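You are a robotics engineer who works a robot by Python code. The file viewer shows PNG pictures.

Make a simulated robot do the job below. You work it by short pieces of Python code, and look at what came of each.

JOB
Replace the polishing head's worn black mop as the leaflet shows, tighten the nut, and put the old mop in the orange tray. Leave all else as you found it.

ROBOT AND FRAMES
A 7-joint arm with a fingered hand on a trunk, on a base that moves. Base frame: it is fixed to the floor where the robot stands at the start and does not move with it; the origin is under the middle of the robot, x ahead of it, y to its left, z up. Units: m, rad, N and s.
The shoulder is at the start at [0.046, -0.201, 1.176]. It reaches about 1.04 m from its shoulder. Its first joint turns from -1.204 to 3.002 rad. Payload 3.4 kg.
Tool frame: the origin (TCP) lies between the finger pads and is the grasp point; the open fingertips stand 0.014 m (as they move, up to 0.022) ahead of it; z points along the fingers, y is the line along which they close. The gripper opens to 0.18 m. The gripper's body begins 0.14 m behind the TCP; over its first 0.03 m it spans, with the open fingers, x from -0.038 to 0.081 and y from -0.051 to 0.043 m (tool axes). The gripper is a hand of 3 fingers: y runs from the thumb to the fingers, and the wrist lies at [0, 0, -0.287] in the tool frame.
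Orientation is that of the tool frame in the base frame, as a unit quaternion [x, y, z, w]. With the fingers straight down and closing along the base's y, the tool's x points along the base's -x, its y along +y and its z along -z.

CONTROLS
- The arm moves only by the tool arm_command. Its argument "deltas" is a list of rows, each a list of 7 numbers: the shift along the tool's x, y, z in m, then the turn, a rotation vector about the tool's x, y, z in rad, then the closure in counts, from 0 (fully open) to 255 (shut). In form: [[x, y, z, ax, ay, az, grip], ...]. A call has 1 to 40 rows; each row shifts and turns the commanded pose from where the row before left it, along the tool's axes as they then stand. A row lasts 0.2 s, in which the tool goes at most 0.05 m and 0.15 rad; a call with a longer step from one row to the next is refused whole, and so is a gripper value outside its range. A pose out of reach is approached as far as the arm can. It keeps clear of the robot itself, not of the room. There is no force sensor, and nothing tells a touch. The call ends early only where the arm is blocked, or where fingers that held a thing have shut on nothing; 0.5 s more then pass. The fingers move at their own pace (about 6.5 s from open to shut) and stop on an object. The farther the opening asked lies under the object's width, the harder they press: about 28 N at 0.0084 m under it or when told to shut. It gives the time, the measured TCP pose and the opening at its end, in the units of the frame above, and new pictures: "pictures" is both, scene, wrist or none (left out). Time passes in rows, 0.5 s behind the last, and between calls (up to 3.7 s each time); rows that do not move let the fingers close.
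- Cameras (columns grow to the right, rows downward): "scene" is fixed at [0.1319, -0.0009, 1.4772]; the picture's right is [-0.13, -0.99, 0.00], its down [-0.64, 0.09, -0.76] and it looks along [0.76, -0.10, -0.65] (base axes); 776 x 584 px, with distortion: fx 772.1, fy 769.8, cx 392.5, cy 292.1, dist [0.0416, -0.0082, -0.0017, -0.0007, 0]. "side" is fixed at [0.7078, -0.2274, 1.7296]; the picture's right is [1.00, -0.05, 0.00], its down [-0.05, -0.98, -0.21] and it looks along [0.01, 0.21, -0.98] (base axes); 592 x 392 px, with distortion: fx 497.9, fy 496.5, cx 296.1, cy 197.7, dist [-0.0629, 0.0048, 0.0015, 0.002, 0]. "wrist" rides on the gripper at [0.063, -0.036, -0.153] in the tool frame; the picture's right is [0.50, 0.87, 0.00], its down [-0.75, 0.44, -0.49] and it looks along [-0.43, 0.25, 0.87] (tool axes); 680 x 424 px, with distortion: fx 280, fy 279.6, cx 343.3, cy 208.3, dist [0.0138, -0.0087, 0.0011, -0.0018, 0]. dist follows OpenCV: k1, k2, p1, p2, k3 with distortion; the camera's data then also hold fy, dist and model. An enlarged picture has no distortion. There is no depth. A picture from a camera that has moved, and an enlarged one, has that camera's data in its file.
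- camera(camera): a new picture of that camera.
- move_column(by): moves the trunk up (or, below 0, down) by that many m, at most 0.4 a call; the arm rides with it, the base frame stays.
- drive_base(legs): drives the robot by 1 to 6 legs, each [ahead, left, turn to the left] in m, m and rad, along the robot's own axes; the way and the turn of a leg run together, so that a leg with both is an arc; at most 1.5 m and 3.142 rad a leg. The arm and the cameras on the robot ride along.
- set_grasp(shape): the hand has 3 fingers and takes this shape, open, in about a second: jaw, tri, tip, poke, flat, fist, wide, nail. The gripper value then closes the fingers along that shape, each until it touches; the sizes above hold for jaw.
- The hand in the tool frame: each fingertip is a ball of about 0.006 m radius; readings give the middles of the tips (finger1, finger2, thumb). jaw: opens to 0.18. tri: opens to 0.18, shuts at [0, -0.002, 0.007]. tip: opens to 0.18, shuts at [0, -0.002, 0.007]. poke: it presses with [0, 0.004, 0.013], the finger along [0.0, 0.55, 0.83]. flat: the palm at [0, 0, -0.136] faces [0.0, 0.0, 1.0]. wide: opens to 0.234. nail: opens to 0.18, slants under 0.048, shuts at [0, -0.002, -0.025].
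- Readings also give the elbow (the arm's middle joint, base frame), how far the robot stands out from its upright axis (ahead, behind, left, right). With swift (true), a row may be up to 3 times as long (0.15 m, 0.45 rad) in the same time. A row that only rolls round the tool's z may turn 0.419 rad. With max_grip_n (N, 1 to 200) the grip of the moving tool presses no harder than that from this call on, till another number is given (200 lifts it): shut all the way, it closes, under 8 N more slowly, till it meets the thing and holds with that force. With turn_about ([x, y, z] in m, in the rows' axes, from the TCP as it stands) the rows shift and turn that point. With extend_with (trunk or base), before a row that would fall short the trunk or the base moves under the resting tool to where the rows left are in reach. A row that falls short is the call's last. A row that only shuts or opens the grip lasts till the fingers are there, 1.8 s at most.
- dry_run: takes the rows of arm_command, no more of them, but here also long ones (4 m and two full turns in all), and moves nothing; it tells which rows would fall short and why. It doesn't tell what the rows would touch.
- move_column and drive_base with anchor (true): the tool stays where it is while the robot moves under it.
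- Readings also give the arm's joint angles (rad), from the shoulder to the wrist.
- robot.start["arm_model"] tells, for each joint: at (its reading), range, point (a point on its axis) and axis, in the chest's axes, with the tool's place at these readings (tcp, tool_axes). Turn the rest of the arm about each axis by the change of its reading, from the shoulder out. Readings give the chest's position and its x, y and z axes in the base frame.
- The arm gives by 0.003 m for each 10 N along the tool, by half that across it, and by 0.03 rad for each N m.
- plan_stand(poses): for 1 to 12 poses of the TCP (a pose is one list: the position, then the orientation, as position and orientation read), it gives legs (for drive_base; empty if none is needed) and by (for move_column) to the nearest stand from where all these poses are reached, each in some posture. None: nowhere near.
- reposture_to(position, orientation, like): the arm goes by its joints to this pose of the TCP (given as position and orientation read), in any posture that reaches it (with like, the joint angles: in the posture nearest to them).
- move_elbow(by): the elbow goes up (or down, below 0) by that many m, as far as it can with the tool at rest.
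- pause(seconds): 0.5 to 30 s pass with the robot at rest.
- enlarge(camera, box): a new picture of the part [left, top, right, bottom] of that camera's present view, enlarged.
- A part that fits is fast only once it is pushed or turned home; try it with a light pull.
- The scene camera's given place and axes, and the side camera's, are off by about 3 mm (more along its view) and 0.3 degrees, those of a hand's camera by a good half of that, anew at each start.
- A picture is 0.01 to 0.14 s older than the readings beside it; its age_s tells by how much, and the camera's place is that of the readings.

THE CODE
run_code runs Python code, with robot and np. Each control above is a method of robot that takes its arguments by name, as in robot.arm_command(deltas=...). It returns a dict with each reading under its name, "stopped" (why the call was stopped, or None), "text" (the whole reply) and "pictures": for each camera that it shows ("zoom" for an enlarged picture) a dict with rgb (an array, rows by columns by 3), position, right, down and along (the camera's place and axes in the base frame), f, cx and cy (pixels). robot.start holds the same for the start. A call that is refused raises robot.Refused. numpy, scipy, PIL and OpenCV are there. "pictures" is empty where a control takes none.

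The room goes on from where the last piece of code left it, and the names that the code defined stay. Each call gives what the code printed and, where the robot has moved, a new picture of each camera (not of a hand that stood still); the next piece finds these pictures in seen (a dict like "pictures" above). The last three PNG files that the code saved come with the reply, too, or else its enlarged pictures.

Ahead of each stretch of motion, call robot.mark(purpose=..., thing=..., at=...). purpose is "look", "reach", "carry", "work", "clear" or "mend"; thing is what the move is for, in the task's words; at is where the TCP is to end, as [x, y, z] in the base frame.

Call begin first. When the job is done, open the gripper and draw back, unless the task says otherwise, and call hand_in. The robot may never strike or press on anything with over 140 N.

Request:
begin()

```text
The code runs in /workdir/runs/start0.
clock: 0.0
position: [0.4557, 0.0418, 1.0629]
orientation: [0.0, 1.0, 0.002, -0.001]
opening: 0.1797
shape: jaw
fingertips: [[0.0833, 0.0482, 0.0076], [-0.0832, 0.0483, 0.0073], [-0.0003, -0.0964, 0.0072]]
joint angles: [1.843, 0.326, -1.344, 1.634, -1.374, 1.841, 2.925]
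elbow: [0.4151, -0.2952, 1.2533]
trunk travel left (down, up): [-0.283, 0.259]
robot x, y, heading: [0.0006, -0.0002, -0.004]
stands out: [0.567, 0.285, 0.267, 0.37]
chest position: [0.03, -0.0028, 1.1766]
chest axes: [[0.9958, 0.0002, -0.0911], [0.0, 1.0, 0.0025], [0.0911, -0.0025, 0.9958]]
at 0 s; pictures: scene, wrist, side
```

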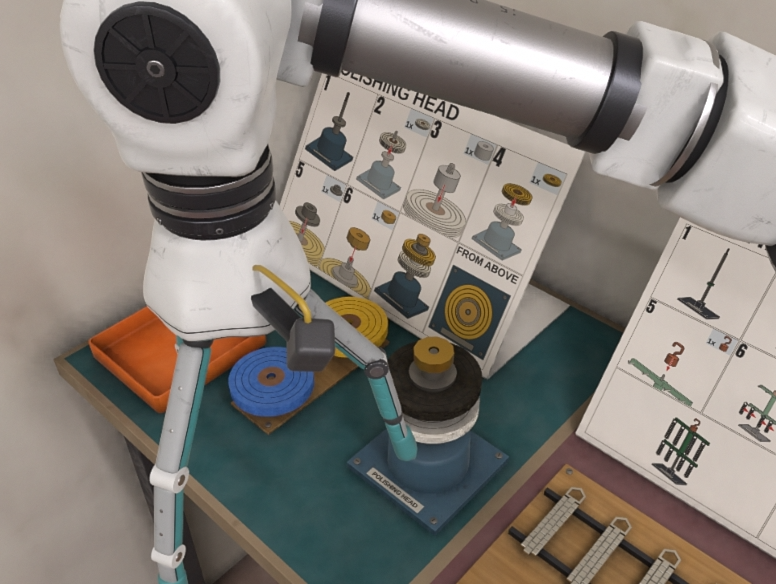

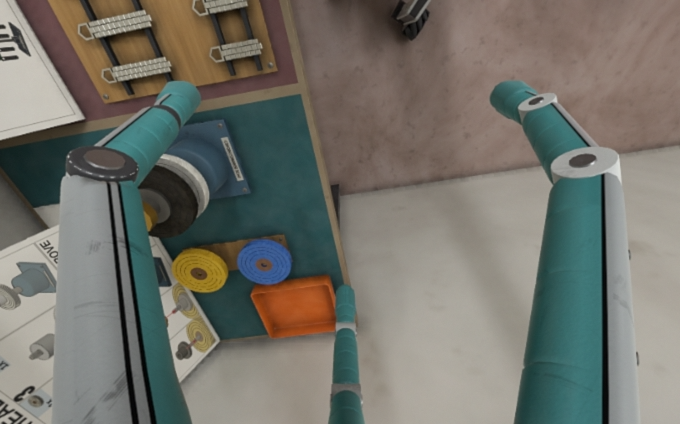

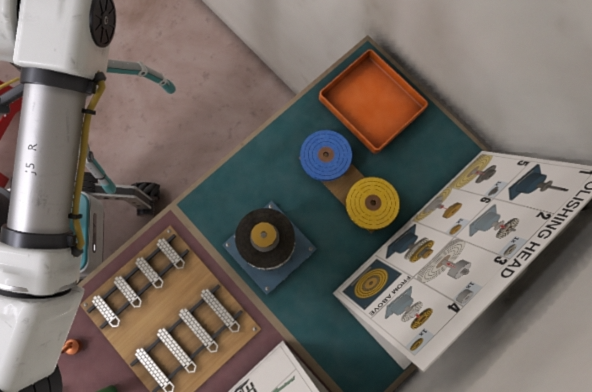

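```python
from PIL import Image
print(robot.start.keys())
print(robot.start['arm_model'])
def zoom(cam, box, name):
    r = robot.enlarge(camera=cam, box=box)
    p = r['pictures']['zoom']
    Image.fromarray(p['rgb']).save(name)
    print(name, {k:(v if k!='rgb' else v.shape) for k,v in p.items()})
    return p
z1=zoom('scene',[280,60,590,380],'a.png')
z2=zoom('scene',[340,320,520,540],'b.png')
z3=zoom('side',[330,140,592,380],'c.png')
```

```text
dict_keys(['stopped', 'text', 'clock', 'position', 'orientation', 'opening', 'shape', 'fingertips', 'joint angles', 'elbow', 'trunk travel left (down, up)', 'robot x, y, heading', 'stands out', 'chest position', 'chest axes', 'pictures', 'arm_model'])
{'at': [1.84307, 0.32585, -1.34373, 1.63345, -1.37392, 1.8422, 2.925], 'range': [[-1.15192, 2.96706], [-0.40143, 2.56563], [-2.56563, 2.56563], [0.03491, 2.51327], [-2.86234, 2.86234], [-2.00713, 2.00713], [-3.00197, 3.00197]], 'point': [[0.0156, -0.1231, 0.0006], [0.0156, -0.198, 0.0008], [0.1208, -0.2349, 0.0307], [0.3739, -0.2914, 0.1101], [0.4243, -0.1927, 0.1511], [0.4035, 0.0491, 0.2132], [0.4087, 0.0489, 0.1584]], 'axis': [[-0.0002, -1.0, 0.0025], [0.2725, -0.0025, -0.9621], [0.9115, -0.3197, 0.259], [-0.3349, -0.2109, 0.9183], [0.1813, 0.942, 0.2825], [-0.9723, 0.2149, -0.0923], [0.0937, -0.004, -0.9956]], 'slides': [False, False, False, False, False, False, False], 'tcp': [0.4304, 0.048, -0.0727], 'tool_axes': [[-0.9956, 0.0, -0.0937], [0.0004, 1.0, -0.0039], [0.0937, -0.004, -0.9956]]}
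a.png {'position': array([ 1.3190e-01, -9.0000e-04,  1.4772e+00]), 'right': array([-0.1336, -0.991 ,  0.    ]), 'down': array([-0.64  ,  0.0862, -0.7635]), 'along': array([ 0.7567, -0.102 , -0.6458]), 'f': 1409.4, 'cx': 310.6, 'cy': 422.6, 'age_s': 0.017, 'rgb': (584, 776, 3)}
b.png {'position': array([ 1.3190e-01, -9.0000e-04,  1.4772e+00]), 'right': array([-0.1336, -0.991 ,  0.    ]), 'down': array([-0.64  ,  0.0862, -0.7635]), 'along': array([ 0.7567, -0.102 , -0.6458]), 'f': 2048.2, 'cx': 288.6, 'cy': -74.4, 'age_s': 0.017, 'rgb': (584, 776, 3)}
c.png {'position': array([ 0.7078, -0.2274,  1.7296]), 'right': array([ 0.9987, -0.0518,  0.    ]), 'down': array([-0.0506, -0.9761, -0.2111]), 'along': array([ 0.0109,  0.2108, -0.9775]), 'f': 791.1, 'cx': 96.9, 'cy': 94.3, 'age_s': 0.037, 'rgb': (393, 592, 3)}
at 0 s; pictures: a.png, b.png, c.png
```

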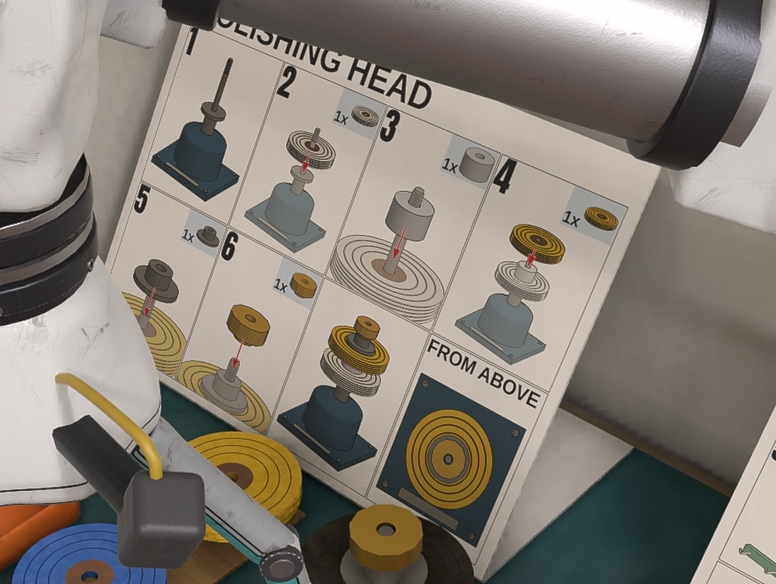

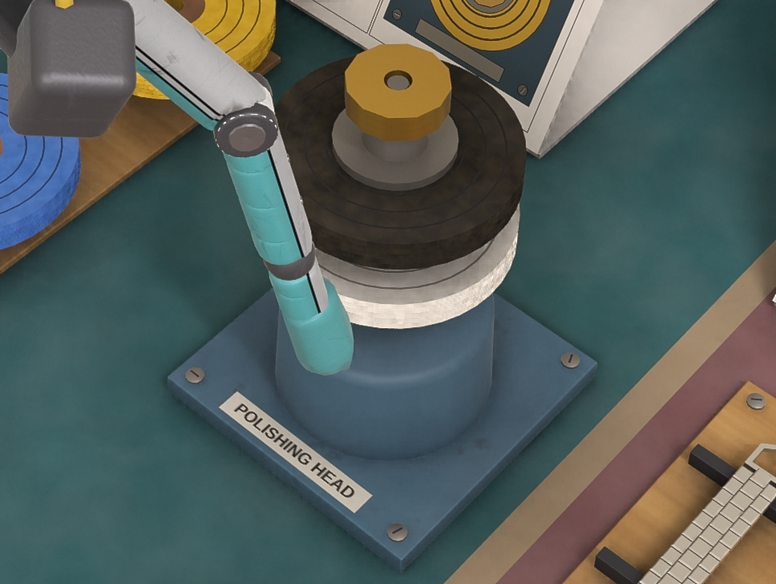

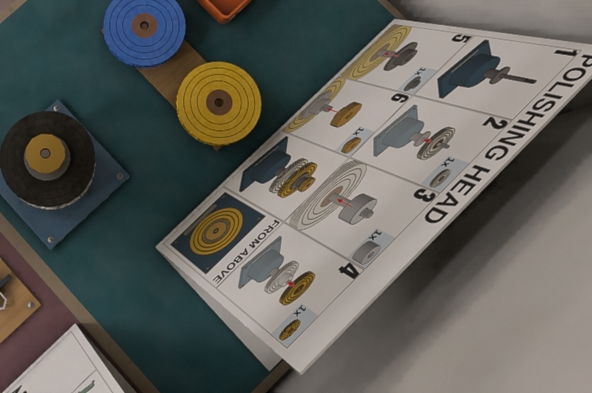

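```python
z1=zoom('scene',[285,170,415,300],'a.png')
z2=zoom('scene',[370,200,530,370],'b.png')
z3=zoom('scene',[400,110,570,270],'c.png')
```

```text
a.png {'position': array([ 1.3190e-01, -9.0000e-04,  1.4772e+00]), 'right': array([-0.1336, -0.991 ,  0.    ]), 'down': array([-0.64  ,  0.0862, -0.7635]), 'along': array([ 0.7567, -0.102 , -0.6458]), 'f': 3462.1, 'cx': 578.2, 'cy': 547.8, 'age_s': 0.017, 'rgb': (584, 776, 3)}
b.png {'position': array([ 1.3190e-01, -9.0000e-04,  1.4772e+00]), 'right': array([-0.1336, -0.991 ,  0.    ]), 'down': array([-0.64  ,  0.0862, -0.7635]), 'along': array([ 0.7567, -0.102 , -0.6458]), 'f': 2644.7, 'cx': 191.1, 'cy': 315.9, 'age_s': 0.017, 'rgb': (584, 776, 3)}
c.png {'position': array([ 1.3190e-01, -9.0000e-04,  1.4772e+00]), 'right': array([-0.1336, -0.991 ,  0.    ]), 'down': array([-0.64  ,  0.0862, -0.7635]), 'along': array([ 0.7567, -0.102 , -0.6458]), 'f': 2817.2, 'cx': 51.0, 'cy': 664.1, 'age_s': 0.017, 'rgb': (584, 776, 3)}
at 0 s; pictures: a.png, b.png, c.png
```

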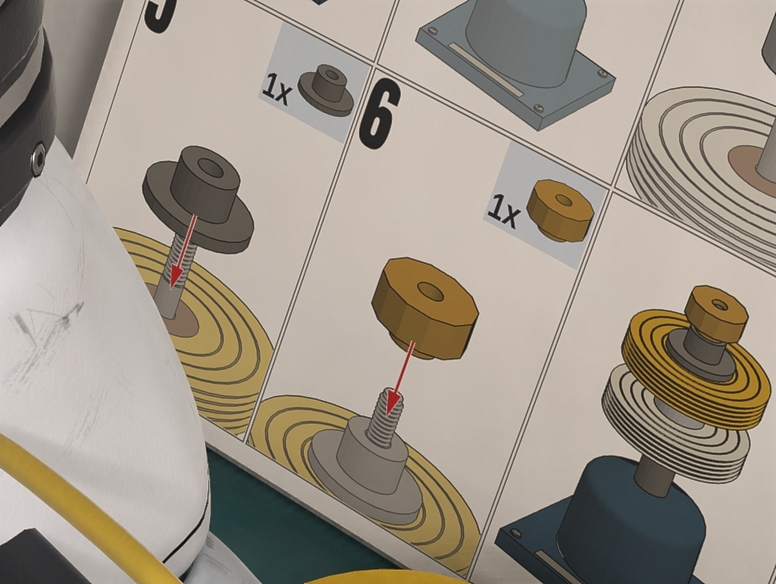

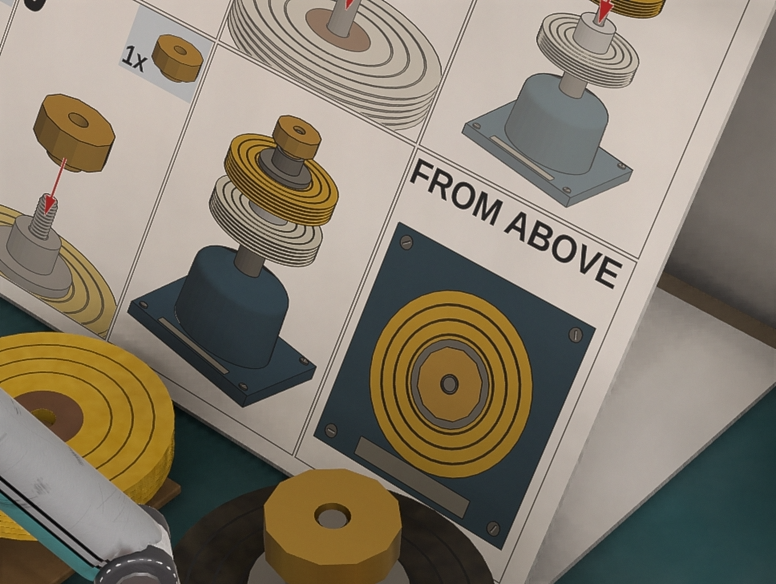

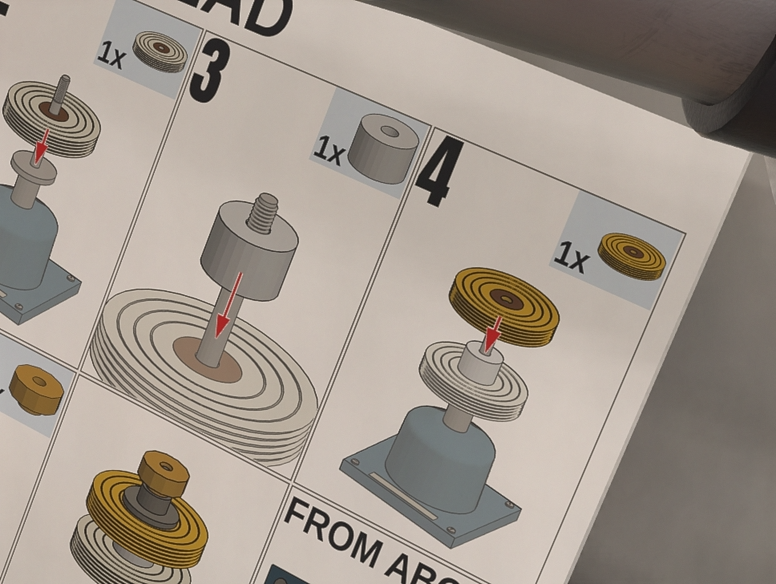

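```python
zs_head=zoom('side',[218,205,318,295],'a.png')
zs_mops=zoom('side',[290,120,410,240],'b.png')
zc_head=zoom('scene',[370,325,500,455],'c.png')
```

```text
a.png {'position': array([ 0.7078, -0.2274,  1.7296]), 'right': array([ 0.9987, -0.0518,  0.    ]), 'down': array([-0.0506, -0.9761, -0.2111]), 'along': array([ 0.0109,  0.2108, -0.9775]), 'f': 2155.2, 'cx': 418.3, 'cy': -31.6, 'age_s': 0.037, 'rgb': (393, 592, 3)}
b.png {'position': array([ 0.7078, -0.2274,  1.7296]), 'right': array([ 0.9987, -0.0518,  0.    ]), 'down': array([-0.0506, -0.9761, -0.2111]), 'along': array([ 0.0109,  0.2108, -0.9775]), 'f': 1617.5, 'cx': 120.2, 'cy': 254.3, 'age_s': 0.037, 'rgb': (393, 592, 3)}
c.png {'position': array([ 1.3190e-01, -9.0000e-04,  1.4772e+00]), 'right': array([-0.1336, -0.991 ,  0.    ]), 'down': array([-0.64  ,  0.0862, -0.7635]), 'along': array([ 0.7567, -0.102 , -0.6458]), 'f': 3459.9, 'cx': 197.6, 'cy': -148.0, 'age_s': 0.017, 'rgb': (584, 776, 3)}
at 0 s; pictures: a.png, b.png, c.png
```

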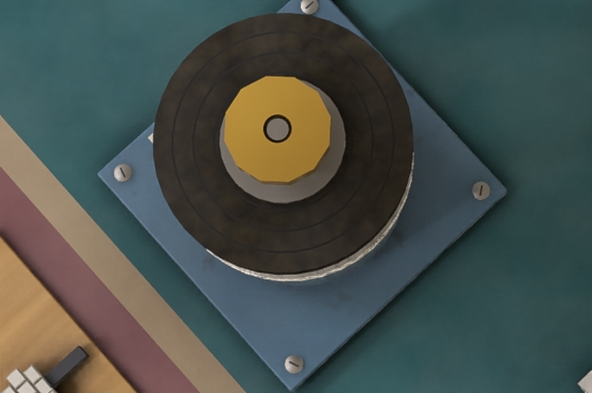

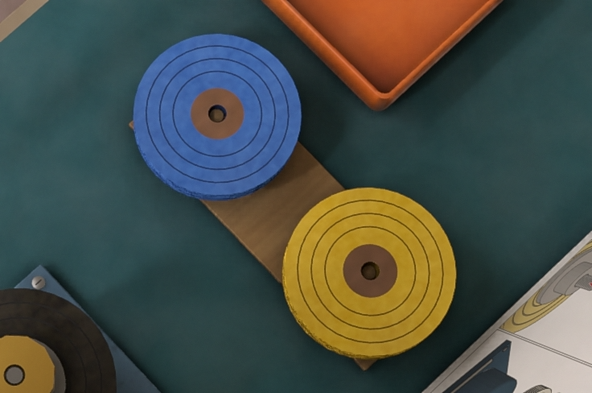

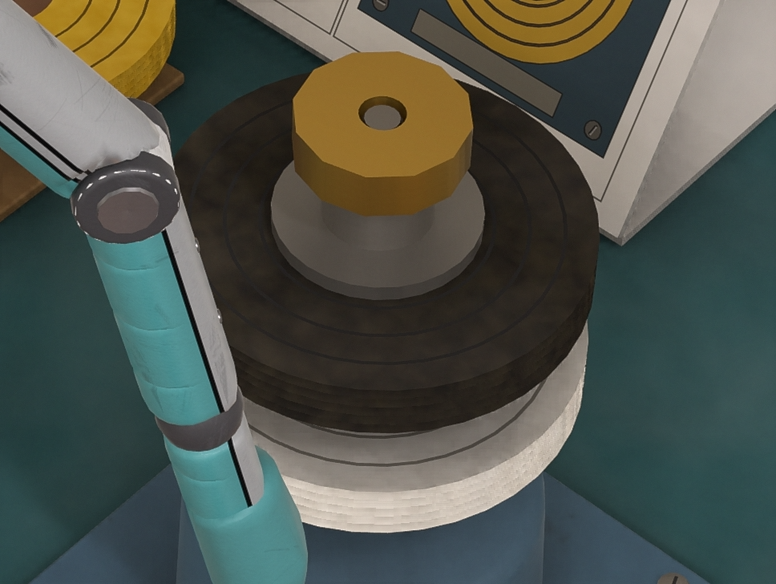

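```python
import cv2
from scipy.spatial.transform import Rotation as Rot
np.set_printoptions(precision=4, suppress=True, linewidth=150)
def ray(p,u,v):
    f=p['f']; fy=p.get('fy',f)
    if p.get('dist') is not None:
        K=np.array([[f,0,p['cx']],[0,fy,p['cy']],[0,0,1]])
        x,y=cv2.undistortPoints(np.array([[[u,v]]],float),K,np.array(p['dist'],float))[0,0]
    else:
        x=(u-p['cx'])/f; y=(v-p['cy'])/fy
    d=x*np.array(p['right'])+y*np.array(p['down'])+np.array(p['along'])
    return np.array(p['position'],float), d/np.linalg.norm(d)
def proj(p,X):
    X=np.atleast_2d(np.array(X,float))-np.array(p['position'])
    Rm=np.array([p['right'],p['down'],p['along']])
    c=X@Rm.T
    f=p['f']; fy=p.get('fy',f)
    K=np.array([[f,0,p['cx']],[0,fy,p['cy']],[0,0,1]])
    d=np.array(p['dist'],float) if p.get('dist') is not None else np.zeros(5)
    return cv2.projectPoints(c,np.zeros(3),np.zeros(3),K,d)[0][:,0]
def tri(*rays):
    A=np.zeros((3,3));b=np.zeros(3)
    for o,d in rays:
        M=np.eye(3)-np.outer(d,d);A+=M;b+=M@o
    X=np.linalg.solve(A,b)
    return X,[round(float(np.linalg.norm(np.cross(X-o,d))),4) for o,d in rays]
def onz(p,u,v,z):
    o,d=ray(p,u,v); return o+d*(z-o[2])/d[2]
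P0=robot.start['pictures']
for k in P0: print(k,{a:b for a,b in P0[k].items() if a!='rgb'})
print('nut top',tri(ray(zs_head,277,128.7),ray(zc_head,382.5,113)))
print('spindle top',tri(ray(zs_head,277.5,129.5),ray(zc_head,382,117.5)))
zb=robot.enlarge(camera='scene',box=[340,320,520,540])['pictures']['zoom']
print('screw L',tri(ray(zs_head,122.5,173),ray(zb,397,531)))
print('screw far',tri(ray(zs_head,310,5),ray(zb,194,375)))
print('screw R',tri(ray(zs_head,294,364),ray(zb,570,359)))
zc_mops=zoom('scene',[220,285,400,435],'a.png')
zc_tray=zoom('scene',[50,280,290,460],'b.png')
zs_tray=zoom('side',[290,30,460,170],'c.png')
```

```text
scene {'position': array([ 0.1319, -0.0009,  1.4772]), 'right': array([-0.1336, -0.991 ,  0.    ]), 'down': array([-0.64  ,  0.0862, -0.7635]), 'along': array([ 0.7567, -0.102 , -0.6458]), 'f': 772.1, 'cx': 392.5, 'cy': 292.1, 'fy': 769.8, 'dist': array([ 0.0416, -0.0082, -0.0017, -0.0007,  0.    ]), 'model': 'radial', 'age_s': 0.017}
wrist {'position': array([0.394 , 0.0069, 1.2156]), 'right': array([-0.5   ,  0.866 ,  0.0028]), 'down': array([0.755 , 0.4343, 0.4914]), 'along': array([ 0.4243,  0.2477, -0.871 ]), 'f': 280.0, 'cx': 343.3, 'cy': 208.3, 'fy': 279.6, 'dist': array([ 0.0138, -0.0087,  0.0011, -0.0018,  0.    ]), 'model': 'radial', 'age_s': 0.018}
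side {'position': array([ 0.7078, -0.2274,  1.7296]), 'right': array([ 0.9987, -0.0518,  0.    ]), 'down': array([-0.0506, -0.9761, -0.2111]), 'along': array([ 0.0109,  0.2108, -0.9775]), 'f': 497.9, 'cx': 296.1, 'cy': 197.7, 'fy': 496.5, 'dist': array([-0.0629,  0.0048,  0.0015,  0.002 ,  0.    ]), 'model': 'radial', 'age_s': 0.037}
nut top (array([ 0.6621, -0.1144,  0.9449]), [0.0012, 0.0012])
spindle top (array([ 0.6622, -0.1144,  0.9434]), [0.0013, 0.0013])
screw L (array([ 0.5829, -0.1062,  0.775 ]), [0.0015, 0.0015])
screw far (array([ 0.6691, -0.0344,  0.7745]), [0.0014, 0.0014])
screw R (array([ 0.6557, -0.1935,  0.775 ]), [0.0015, 0.0015])
a.png {'position': array([ 0.1319, -0.0009,  1.4772]), 'right': array([-0.1336, -0.991 ,  0.    ]), 'down': array([-0.64  ,  0.0862, -0.7635]), 'along': array([ 0.7567, -0.102 , -0.6458]), 'f': 2996.3, 'cx': 707.1, 'cy': 27.6, 'age_s': 0.017, 'rgb': (584, 776, 3)}
b.png {'position': array([ 0.1319, -0.0009,  1.4772]), 'right': array([-0.1336, -0.991 ,  0.    ]), 'down': array([-0.64  ,  0.0862, -0.7635]), 'along': array([ 0.7567, -0.102 , -0.6458]), 'f': 2499.8, 'cx': 1103.1, 'cy': 39.2, 'age_s': 0.017, 'rgb': (584, 776, 3)}
c.png {'position': array([ 0.7078, -0.2274,  1.7296]), 'right': array([ 0.9987, -0.0518,  0.    ]), 'down': array([-0.0506, -0.9761, -0.2111]), 'along': array([ 0.0109,  0.2108, -0.9775]), 'f': 1367.5, 'cx': 76.6, 'cy': 468.7, 'age_s': 0.037, 'rgb': (393, 592, 3)}
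at 0 s; pictures: a.png, b.png, c.png
```

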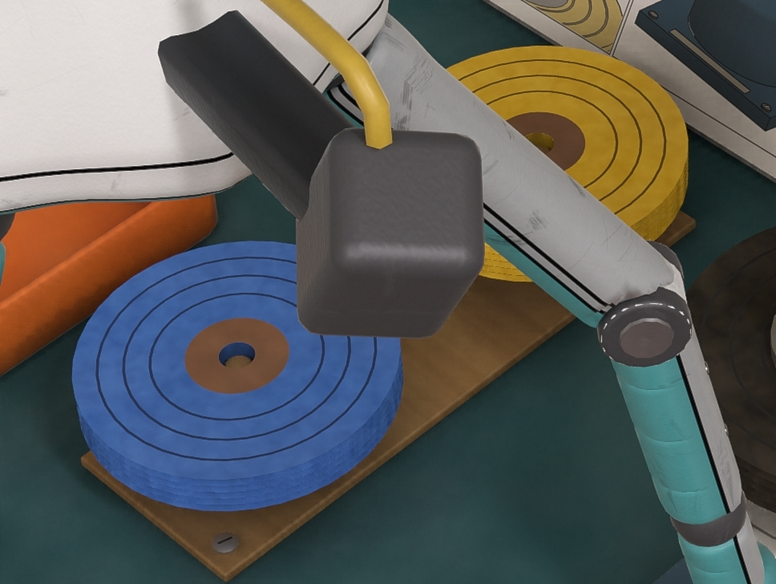

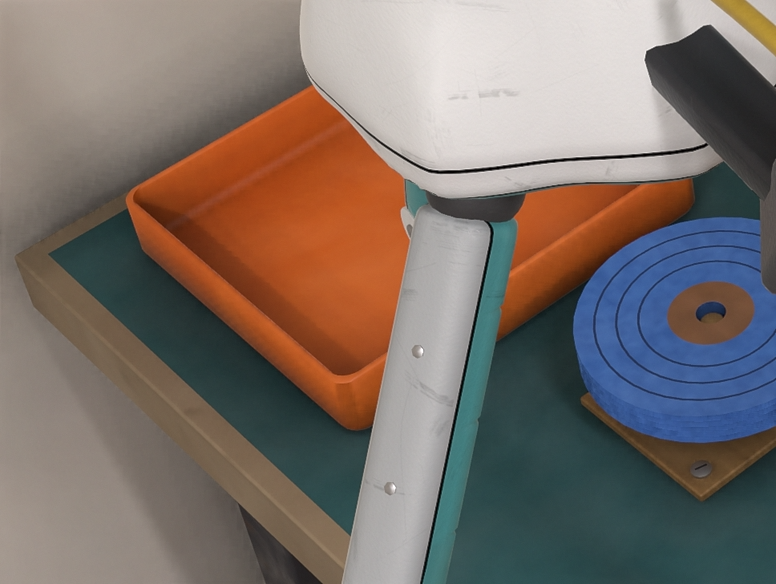

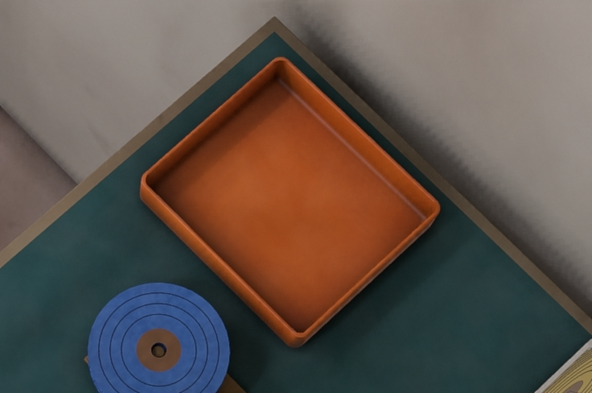

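```python
print('blue top',tri(ray(zs_mops,217,113.5),ray(zc_mops,237,355)))
print('yellow top',tri(ray(zs_mops,370,270.5),ray(zc_mops,540,143.5)))
print('table corner',tri(ray(zs_tray,274.5,32),ray(zc_tray,49,254)))
print('tray rim corners',tri(ray(zs_tray,282,59),ray(zc_tray,129,195)),tri(ray(zs_tray,143,180),ray(zc_tray,340,381)))
print('board corner',tri(ray(zs_mops,128.5,124),ray(zc_mops,82,457)))
for uv in [(282,59),(143,180),(298,336),(437,206)]: print(onz(zs_tray,*uv,0.797))
def overlay(p,circles,name,scale=2):
    im=cv2.resize(np.ascontiguousarray(p['rgb']),None,fx=scale,fy=scale,interpolation=cv2.INTER_CUBIC)
    for c,r in circles:
        t=np.linspace(0,2*np.pi,72,endpoint=False)
        X=np.array(c)+np.c_[r*np.cos(t),r*np.sin(t),0*t]
        uv=proj(p,X)
        for u,v in uv: cv2.circle(im,(int(round((u+.5)*scale-.5)),int(round((v+.5)*scale-.5))),1,(255,0,0),-1)
    Image.fromarray(im).save(name)
c=onz(zc_head,382.5,113,0.9449); print(c)
c2=onz(zs_head,277,128.7,0.9449); print(c2)
L=[(0.9449,0.0205),(0.931,0.0205),(0.9105,0.024),(0.906,0.024),(0.906,0.05),(0.890,0.05),(0.868,0.05),(0.852,0.05),(0.9449,0.005)]
overlay(zc_head,[([c[0],c[1],z],r) for z,r in L],'a.png')
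overlay(zs_head,[([c2[0],c2[1],z],r) for z,r in L],'b.png')
```

```text
blue top (array([0.7803, 0.0553, 0.8083]), [0.0016, 0.0016])
yellow top (array([ 0.8628, -0.0449,  0.809 ]), [0.0011, 0.0011])
table corner (array([0.8902, 0.3209, 0.7644]), [0.0019, 0.0019])
tray rim corners (array([0.8885, 0.2823, 0.7936]), [0.0021, 0.0021]) (array([0.7786, 0.1908, 0.7928]), [0.002, 0.002])
board corner (array([0.7312, 0.0761, 0.8119]), [0.0264, 0.0264])
[0.8874 0.278  0.797 ]
[0.7779 0.1868 0.797 ]
[0.8808 0.0622 0.797 ]
[0.9903 0.1555 0.797 ]
[ 0.6626 -0.1132  0.9449]
[ 0.6617 -0.1155  0.9449]
at 0 s; pictures: a.png, b.png
```

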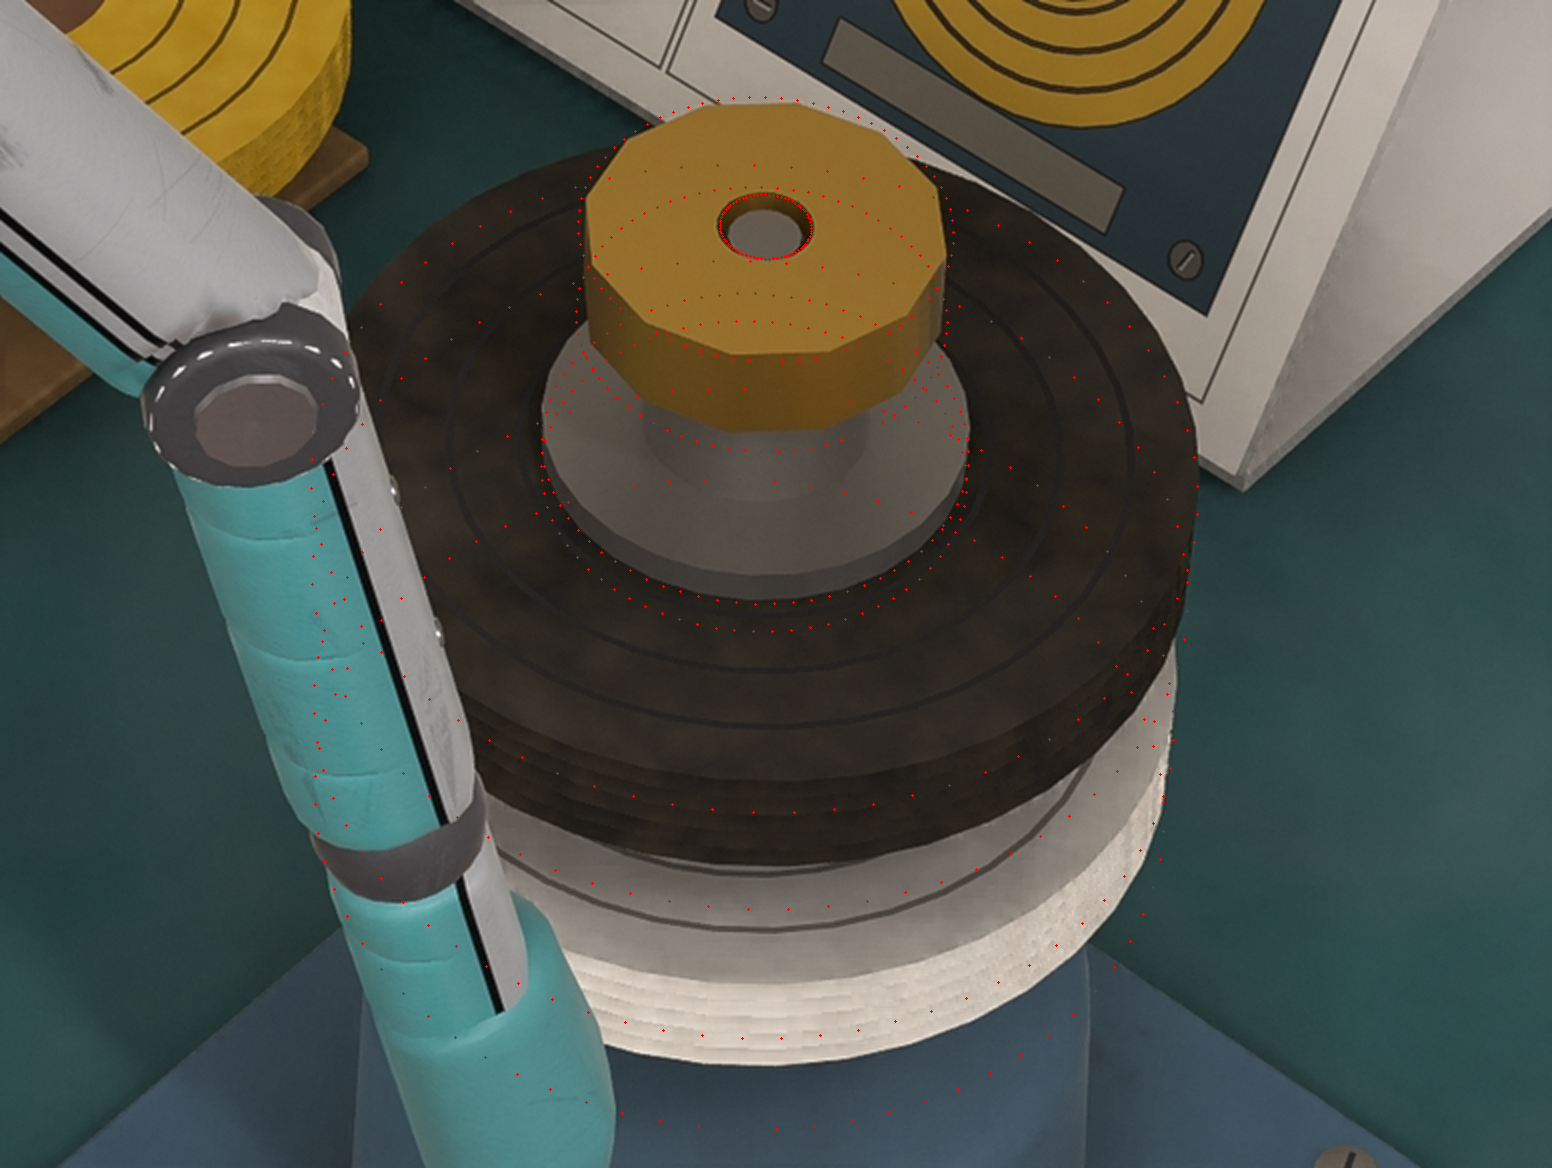

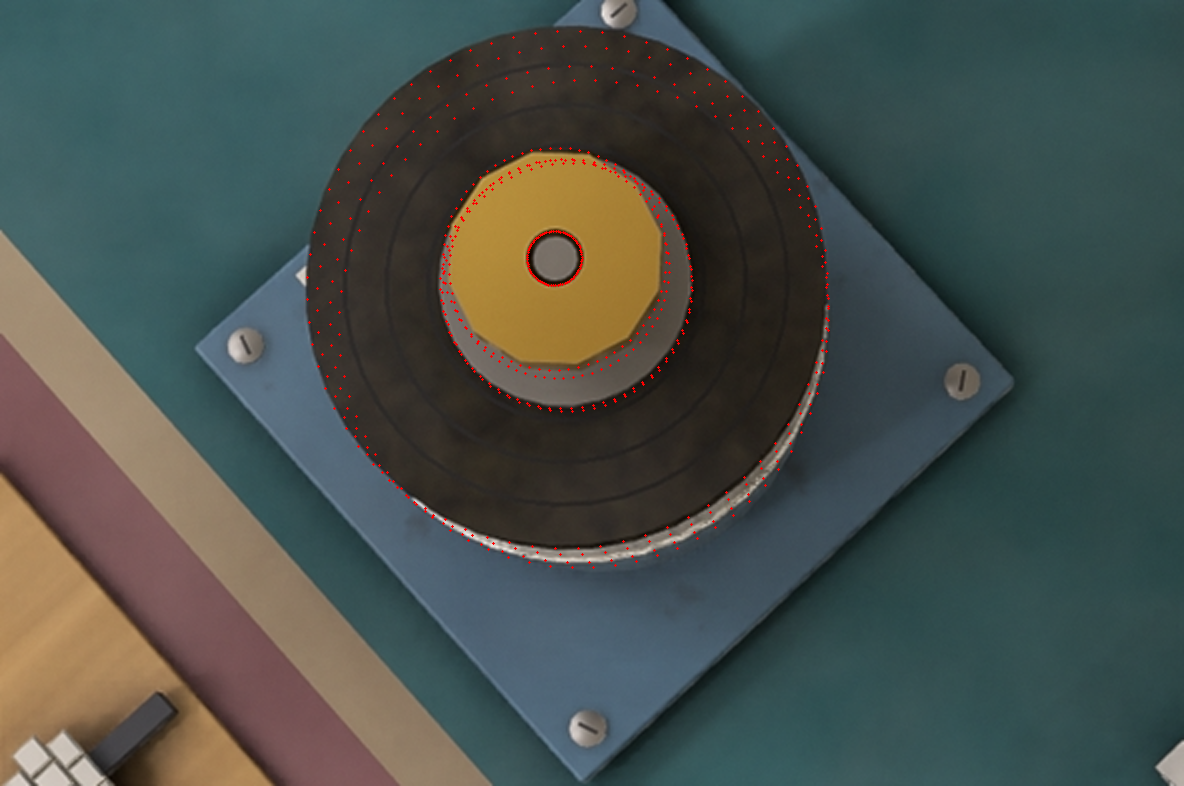

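```python
def Rdown(yaw):
    # fingers straight down; yaw = turn about base z (CCW from above) from the start orientation
    return Rot.from_euler('z',yaw)*Rot.from_quat([0,1,0,0])
def pose(p,yaw): return list(map(float,p))+list(map(float,Rdown(yaw).as_quat()))
poses=[pose([0.662,-0.114,0.95],0),pose([0.662,-0.114,1.0],0),pose([0.863,-0.045,0.81],0),pose([0.863,-0.045,0.9],0),pose([0.884,0.172,0.785],0),pose([0.884,0.172,0.87],0),pose([0.6,0.0,0.785],0)]
r=robot.plan_stand(poses=poses); print(r['text'])
S=P0['side']
print('wall foot',onz(S,205,0,0),onz(S,297,92,0))
print('wheel',onz(S,145,197,0.08),onz(S,162,197,0.08))
print('table front edge',onz(S,367,36,0.764),onz(S,172,203,0.764),onz(S,85,278,0.764))
print('table split',onz(S,340,388,0.764))
print('leaflet bottom',onz(S,333,293,0.764),onz(S,484,151,0.764))
Sc=P0['scene']
print('leaflet top right',tri(ray(S,421,372),ray(Sc,585,152)), 'bottom right',tri(ray(S,333,293),ray(Sc,483,375)))
W=P0['wrist']
Image.fromarray(cv2.resize(np.ascontiguousarray(S['rgb']),None,fx=2,fy=2,interpolation=cv2.INTER_CUBIC)).save('a.png')
zoom('wrist',[240,0,500,200],'b.png')
zoom('side',[60,130,240,290],'c.png')
```

```text
legs: [[0.3, 0.15, 0.0]]
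by: 0.0
wall foot [0.4084 0.9649 0.    ] [0.7513 0.5504 0.    ]
wheel [0.2107 0.1578 0.08  ] [0.2694 0.1547 0.08  ]
table front edge [0.8893 0.3299 0.764 ] [ 0.4713 -0.0171  0.764 ] [ 0.3    -0.1575  0.764 ]
table split [ 0.7806 -0.3831  0.764 ]
leaflet bottom [ 0.7792 -0.2091  0.764 ] [1.1066 0.0589 0.764 ]
leaflet top right (array([ 0.872 , -0.3239,  1.0293]), [0.0021, 0.0021]) bottom right (array([ 0.7796, -0.2059,  0.7742]), [0.0036, 0.0036])
b.png {'position': array([0.394 , 0.0069, 1.2156]), 'right': array([-0.5   ,  0.866 ,  0.0028]), 'down': array([0.755 , 0.4343, 0.4914]), 'along': array([ 0.4243,  0.2477, -0.871 ]), 'f': 592.3, 'cx': 282.8, 'cy': 440.9, 'age_s': 0.018, 'rgb': (423, 680, 3)}
c.png {'position': array([ 0.7078, -0.2274,  1.7296]), 'right': array([ 0.9987, -0.0518,  0.    ]), 'down': array([-0.0506, -0.9761, -0.2111]), 'along': array([ 0.0109,  0.2108, -0.9775]), 'f': 1196.0, 'cx': 652.5, 'cy': 166.5, 'age_s': 0.037, 'rgb': (393, 592, 3)}
at 0 s; pictures: scene, wrist, side, a.png, b.png, c.png
```

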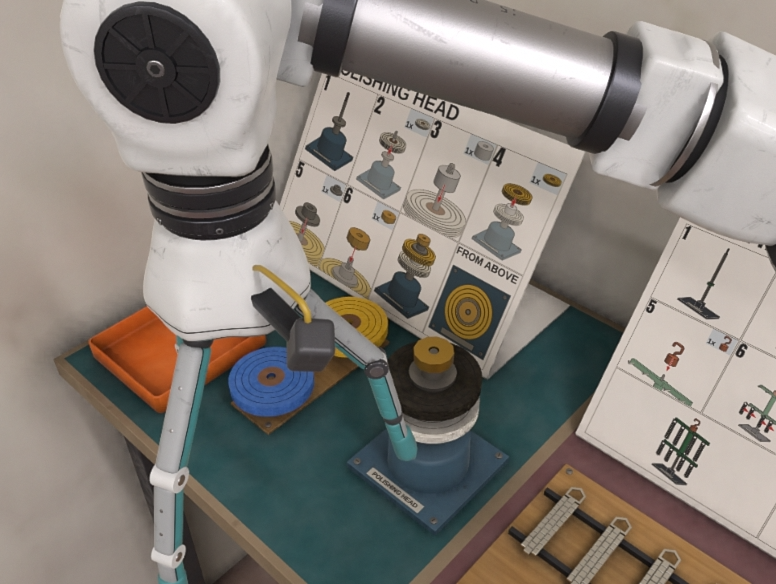

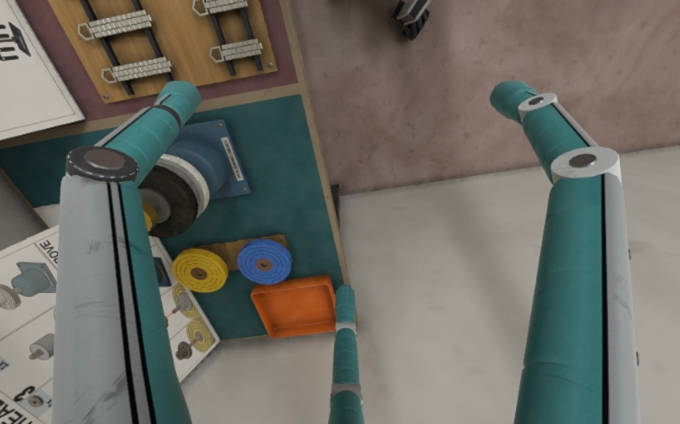

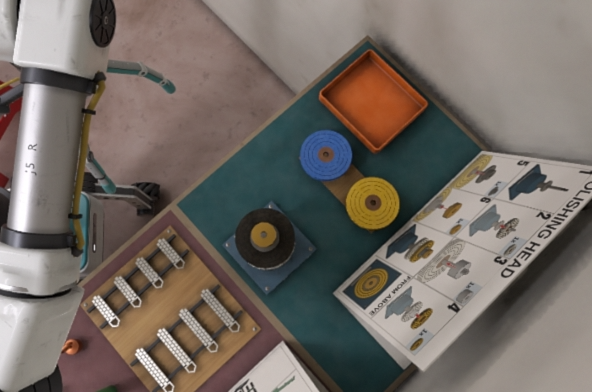

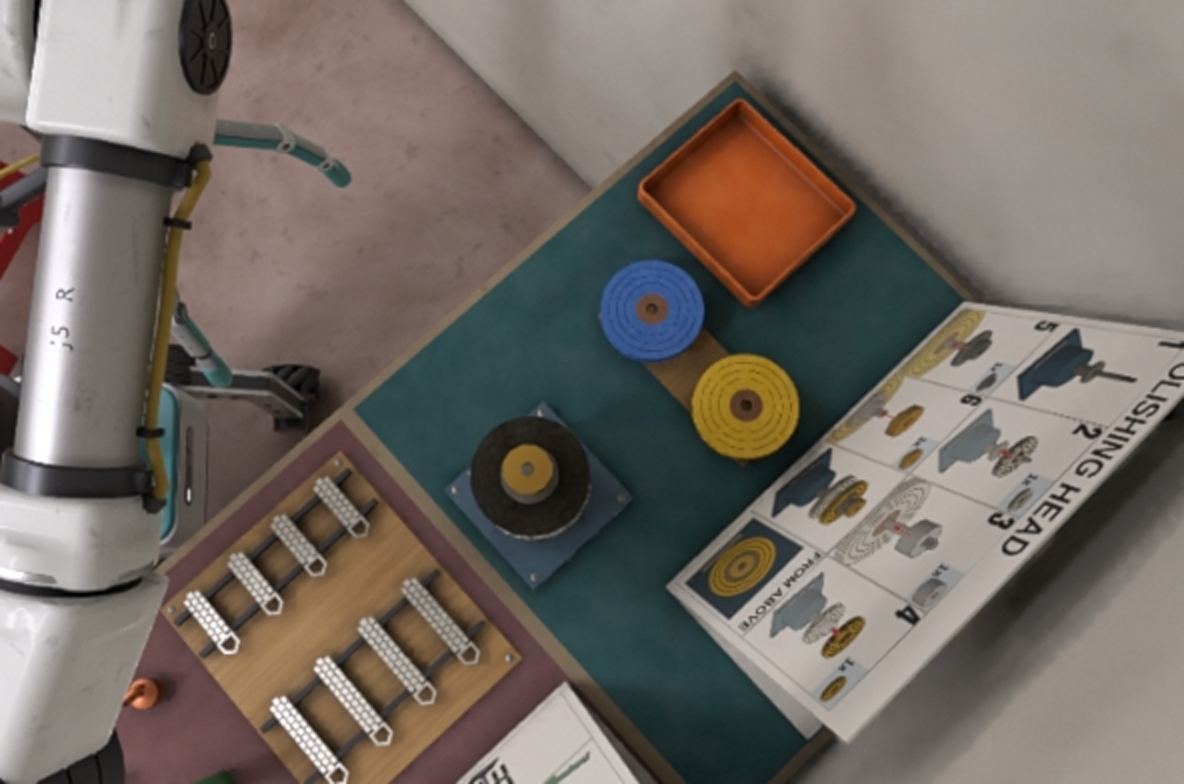

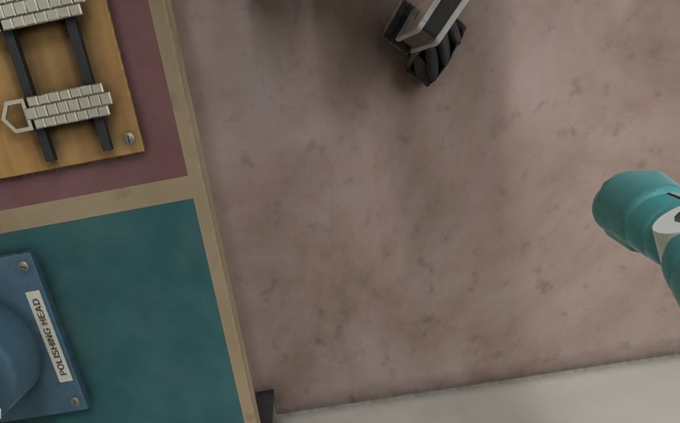

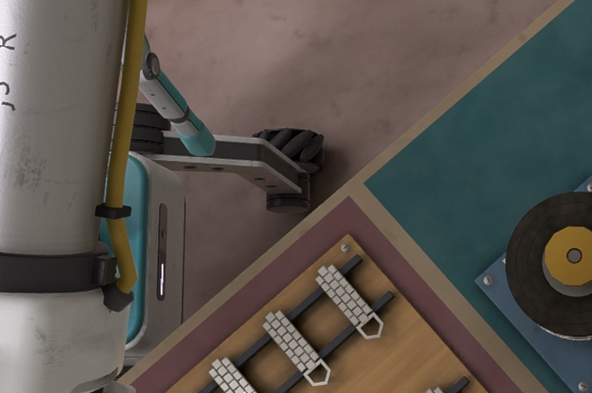

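```python
robot.mark(purpose='reach',thing='nut',at=[0.662,-0.114,0.955])
r=robot.drive_base(legs=[[0.215,0.21,-0.2]])
print(r['text'])
last=r
print({a:b for a,b in r['pictures']['scene'].items() if a!='rgb'})
```

```text
clock: 2.3
position: [0.6862, 0.1434, 1.0629]
orientation: [0.101, 0.995, 0.002, 0.0]
opening: 0.1797
shape: jaw
fingertips: [[0.0833, 0.0482, 0.0076], [-0.0832, 0.0483, 0.0073], [-0.0003, -0.0964, 0.0072]]
joint angles: [1.841, 0.332, -1.342, 1.635, -1.374, 1.841, 2.923]
elbow: [0.5737, -0.1768, 1.2526]
trunk travel left (down, up): [-0.283, 0.259]
robot x, y, heading: [0.2274, 0.1984, -0.199]
stands out: [0.568, 0.287, 0.265, 0.372]
chest position: [0.2596, 0.1865, 1.1761]
chest axes: [[0.9759, -0.1981, -0.0913], [0.1992, 0.98, 0.0025], [0.089, -0.0207, 0.9958]]
{'position': array([ 0.1319, -0.0009,  1.4772]), 'right': array([-0.1336, -0.991 ,  0.    ]), 'down': array([-0.64  ,  0.0862, -0.7635]), 'along': array([ 0.7567, -0.102 , -0.6458]), 'f': 772.1, 'cx': 392.5, 'cy': 292.1, 'fy': 769.8, 'dist': array([ 0.0416, -0.0082, -0.0017, -0.0007,  0.    ]), 'model': 'radial', 'age_s': 0.022}
at 2 s; pictures: scene, wrist, side
```

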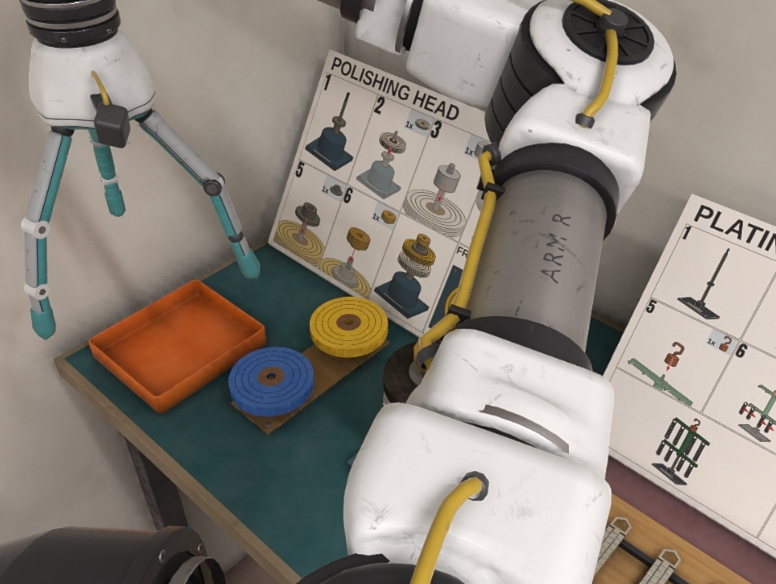

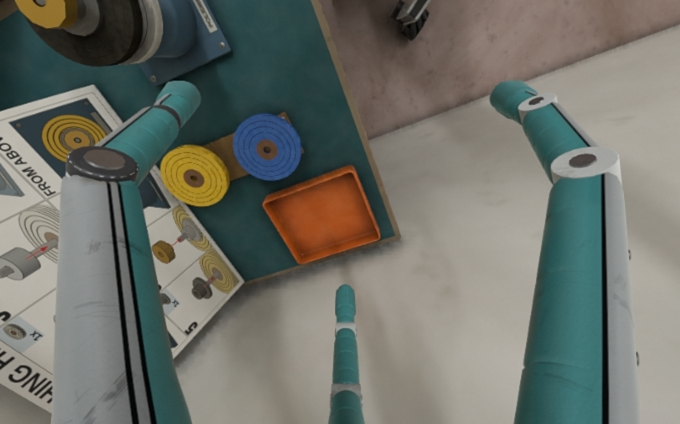

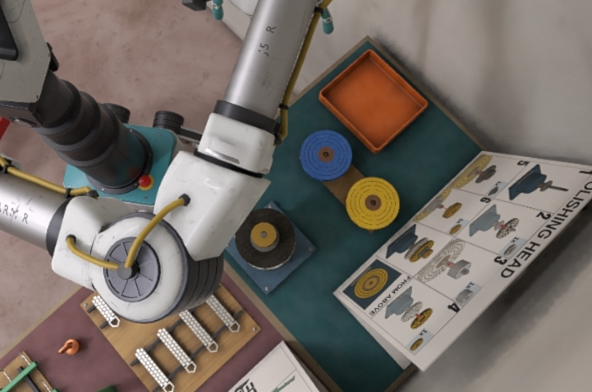

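```python
for uv in [(530,152),(589,153),(637,184),(663,235),(660,291),(630,338),(578,365),(521,362)]:
    X=onz(zs_head,(uv[0]+.5)/2-.5,(uv[1]+.5)/2-.5,0.9449)-c2
    print(np.degrees(np.arctan2(X[1],X[0]))%30, np.hypot(X[0],X[1]))
def cur(r=None):
    r=r or last
    return np.array(r['position'],float), Rot.from_quat(r['orientation'])
def yaw_of(R):
    y=R.apply([0,1,0]); return np.arctan2(-y[0],y[1])
def g_of(op): return float(np.clip(255*(1-op/0.18),0,255))
def rows_from(p,R,poses):
    rows=[]
    for q,Q,g in poses:
        d=R.inv().apply(np.array(q)-p); w=(R.inv()*Q).as_rotvec()
        rows.append([*map(float,d),*map(float,w),float(g)])
        p=np.array(q,float);R=Q
    return rows
p,R=cur()
rows=rows_from(p,R,[([0.662,-0.114,0.99],Rdown(-0.61),g_of(0.06))])
r=robot.dry_run(deltas=rows); print(r)
rows=rows_from(p,R,[([0.662,-0.114,0.99],Rdown(-1.13),g_of(0.06))])
r=robot.dry_run(deltas=rows); print(r['text'])
rows=rows_from(p,R,[([0.662,-0.114,0.955],Rdown(-0.61),g_of(0.06))])+[[0,0,0,0,0,-0.3,170]]*21
r=robot.dry_run(deltas=rows); print(r['text'])
W1=seen['wrist']
print(proj(W1,[[0.7803,0.0553,0.8083],[0.8628,-0.0449,0.809],[0.6621,-0.1144,0.9449]]))
zw1=zoom('wrist',[150,100,320,220],'a.png')
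zc_mops=zoom('scene',[220,285,400,435],'b.png')
```

```text
10.725132610971684 0.020220714090117105
9.661490909023115 0.020389165039767298
9.435052908304336 0.0202975042352364
9.061725764160029 0.0202978808650962
9.572874539974979 0.020327828800134784
10.565054666808578 0.020309837837370406
10.082566352979 0.020182305831116108
10.029168210305471 0.01998650639085235
{'stopped': None, 'text': 'every row is in reach\nfingertips at the last pose, as now bent (base frame): [[0.621, -0.024, 0.985], [0.757, -0.119, 0.985], [0.607, -0.19, 0.985]]', 'every row is in reach': '', 'fingertips at the last pose, as now bent (base frame)': [[0.621, -0.024, 0.985], [0.757, -0.119, 0.985], [0.607, -0.19, 0.985]], 'pictures': {}}
would fall short: row 1 (row 1: joint 3, 7 at its end (1 is at the shoulder); short by 0.057 m and 0.209 rad; another posture of the arm reaches the last pose; with extend_with the robot looks for a place from which the rows are in reach)
fingertips at the last pose, as now bent (base frame): [[0.669, -0.015, 0.985], [0.74, -0.165, 0.985], [0.575, -0.152, 0.985]]
would fall short: row 21, 22 (row 21: joint 7 at its end (1 is at the shoulder); short by 0.001 m and 0.14 rad; another posture of the arm reaches the last pose; with extend_with the robot looks for a place from which the rows are in reach)
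fingertips at the last pose, as now bent (base frame): [[0.619, -0.025, 0.95], [0.757, -0.117, 0.95], [0.608, -0.191, 0.95]]
[[266.2651 152.7889]
 [192.4964 181.5831]
 [ 37.6057   3.7347]]
a.png {'position': array([0.6177, 0.1206, 1.2152]), 'right': array([-0.3169,  0.9485,  0.0041]), 'down': array([0.8269, 0.2742, 0.4909]), 'along': array([ 0.4645,  0.159 , -0.8712]), 'f': 987.8, 'cx': 719.0, 'cy': 382.0, 'age_s': 0.023, 'rgb': (423, 680, 3)}
b.png {'position': array([ 0.1319, -0.0009,  1.4772]), 'right': array([-0.1336, -0.991 ,  0.    ]), 'down': array([-0.64  ,  0.0862, -0.7635]), 'along': array([ 0.7567, -0.102 , -0.6458]), 'f': 2996.3, 'cx': 707.1, 'cy': 27.6, 'age_s': 0.022, 'rgb': (584, 776, 3)}
at 2 s; pictures: scene, wrist, side, a.png, b.png
```

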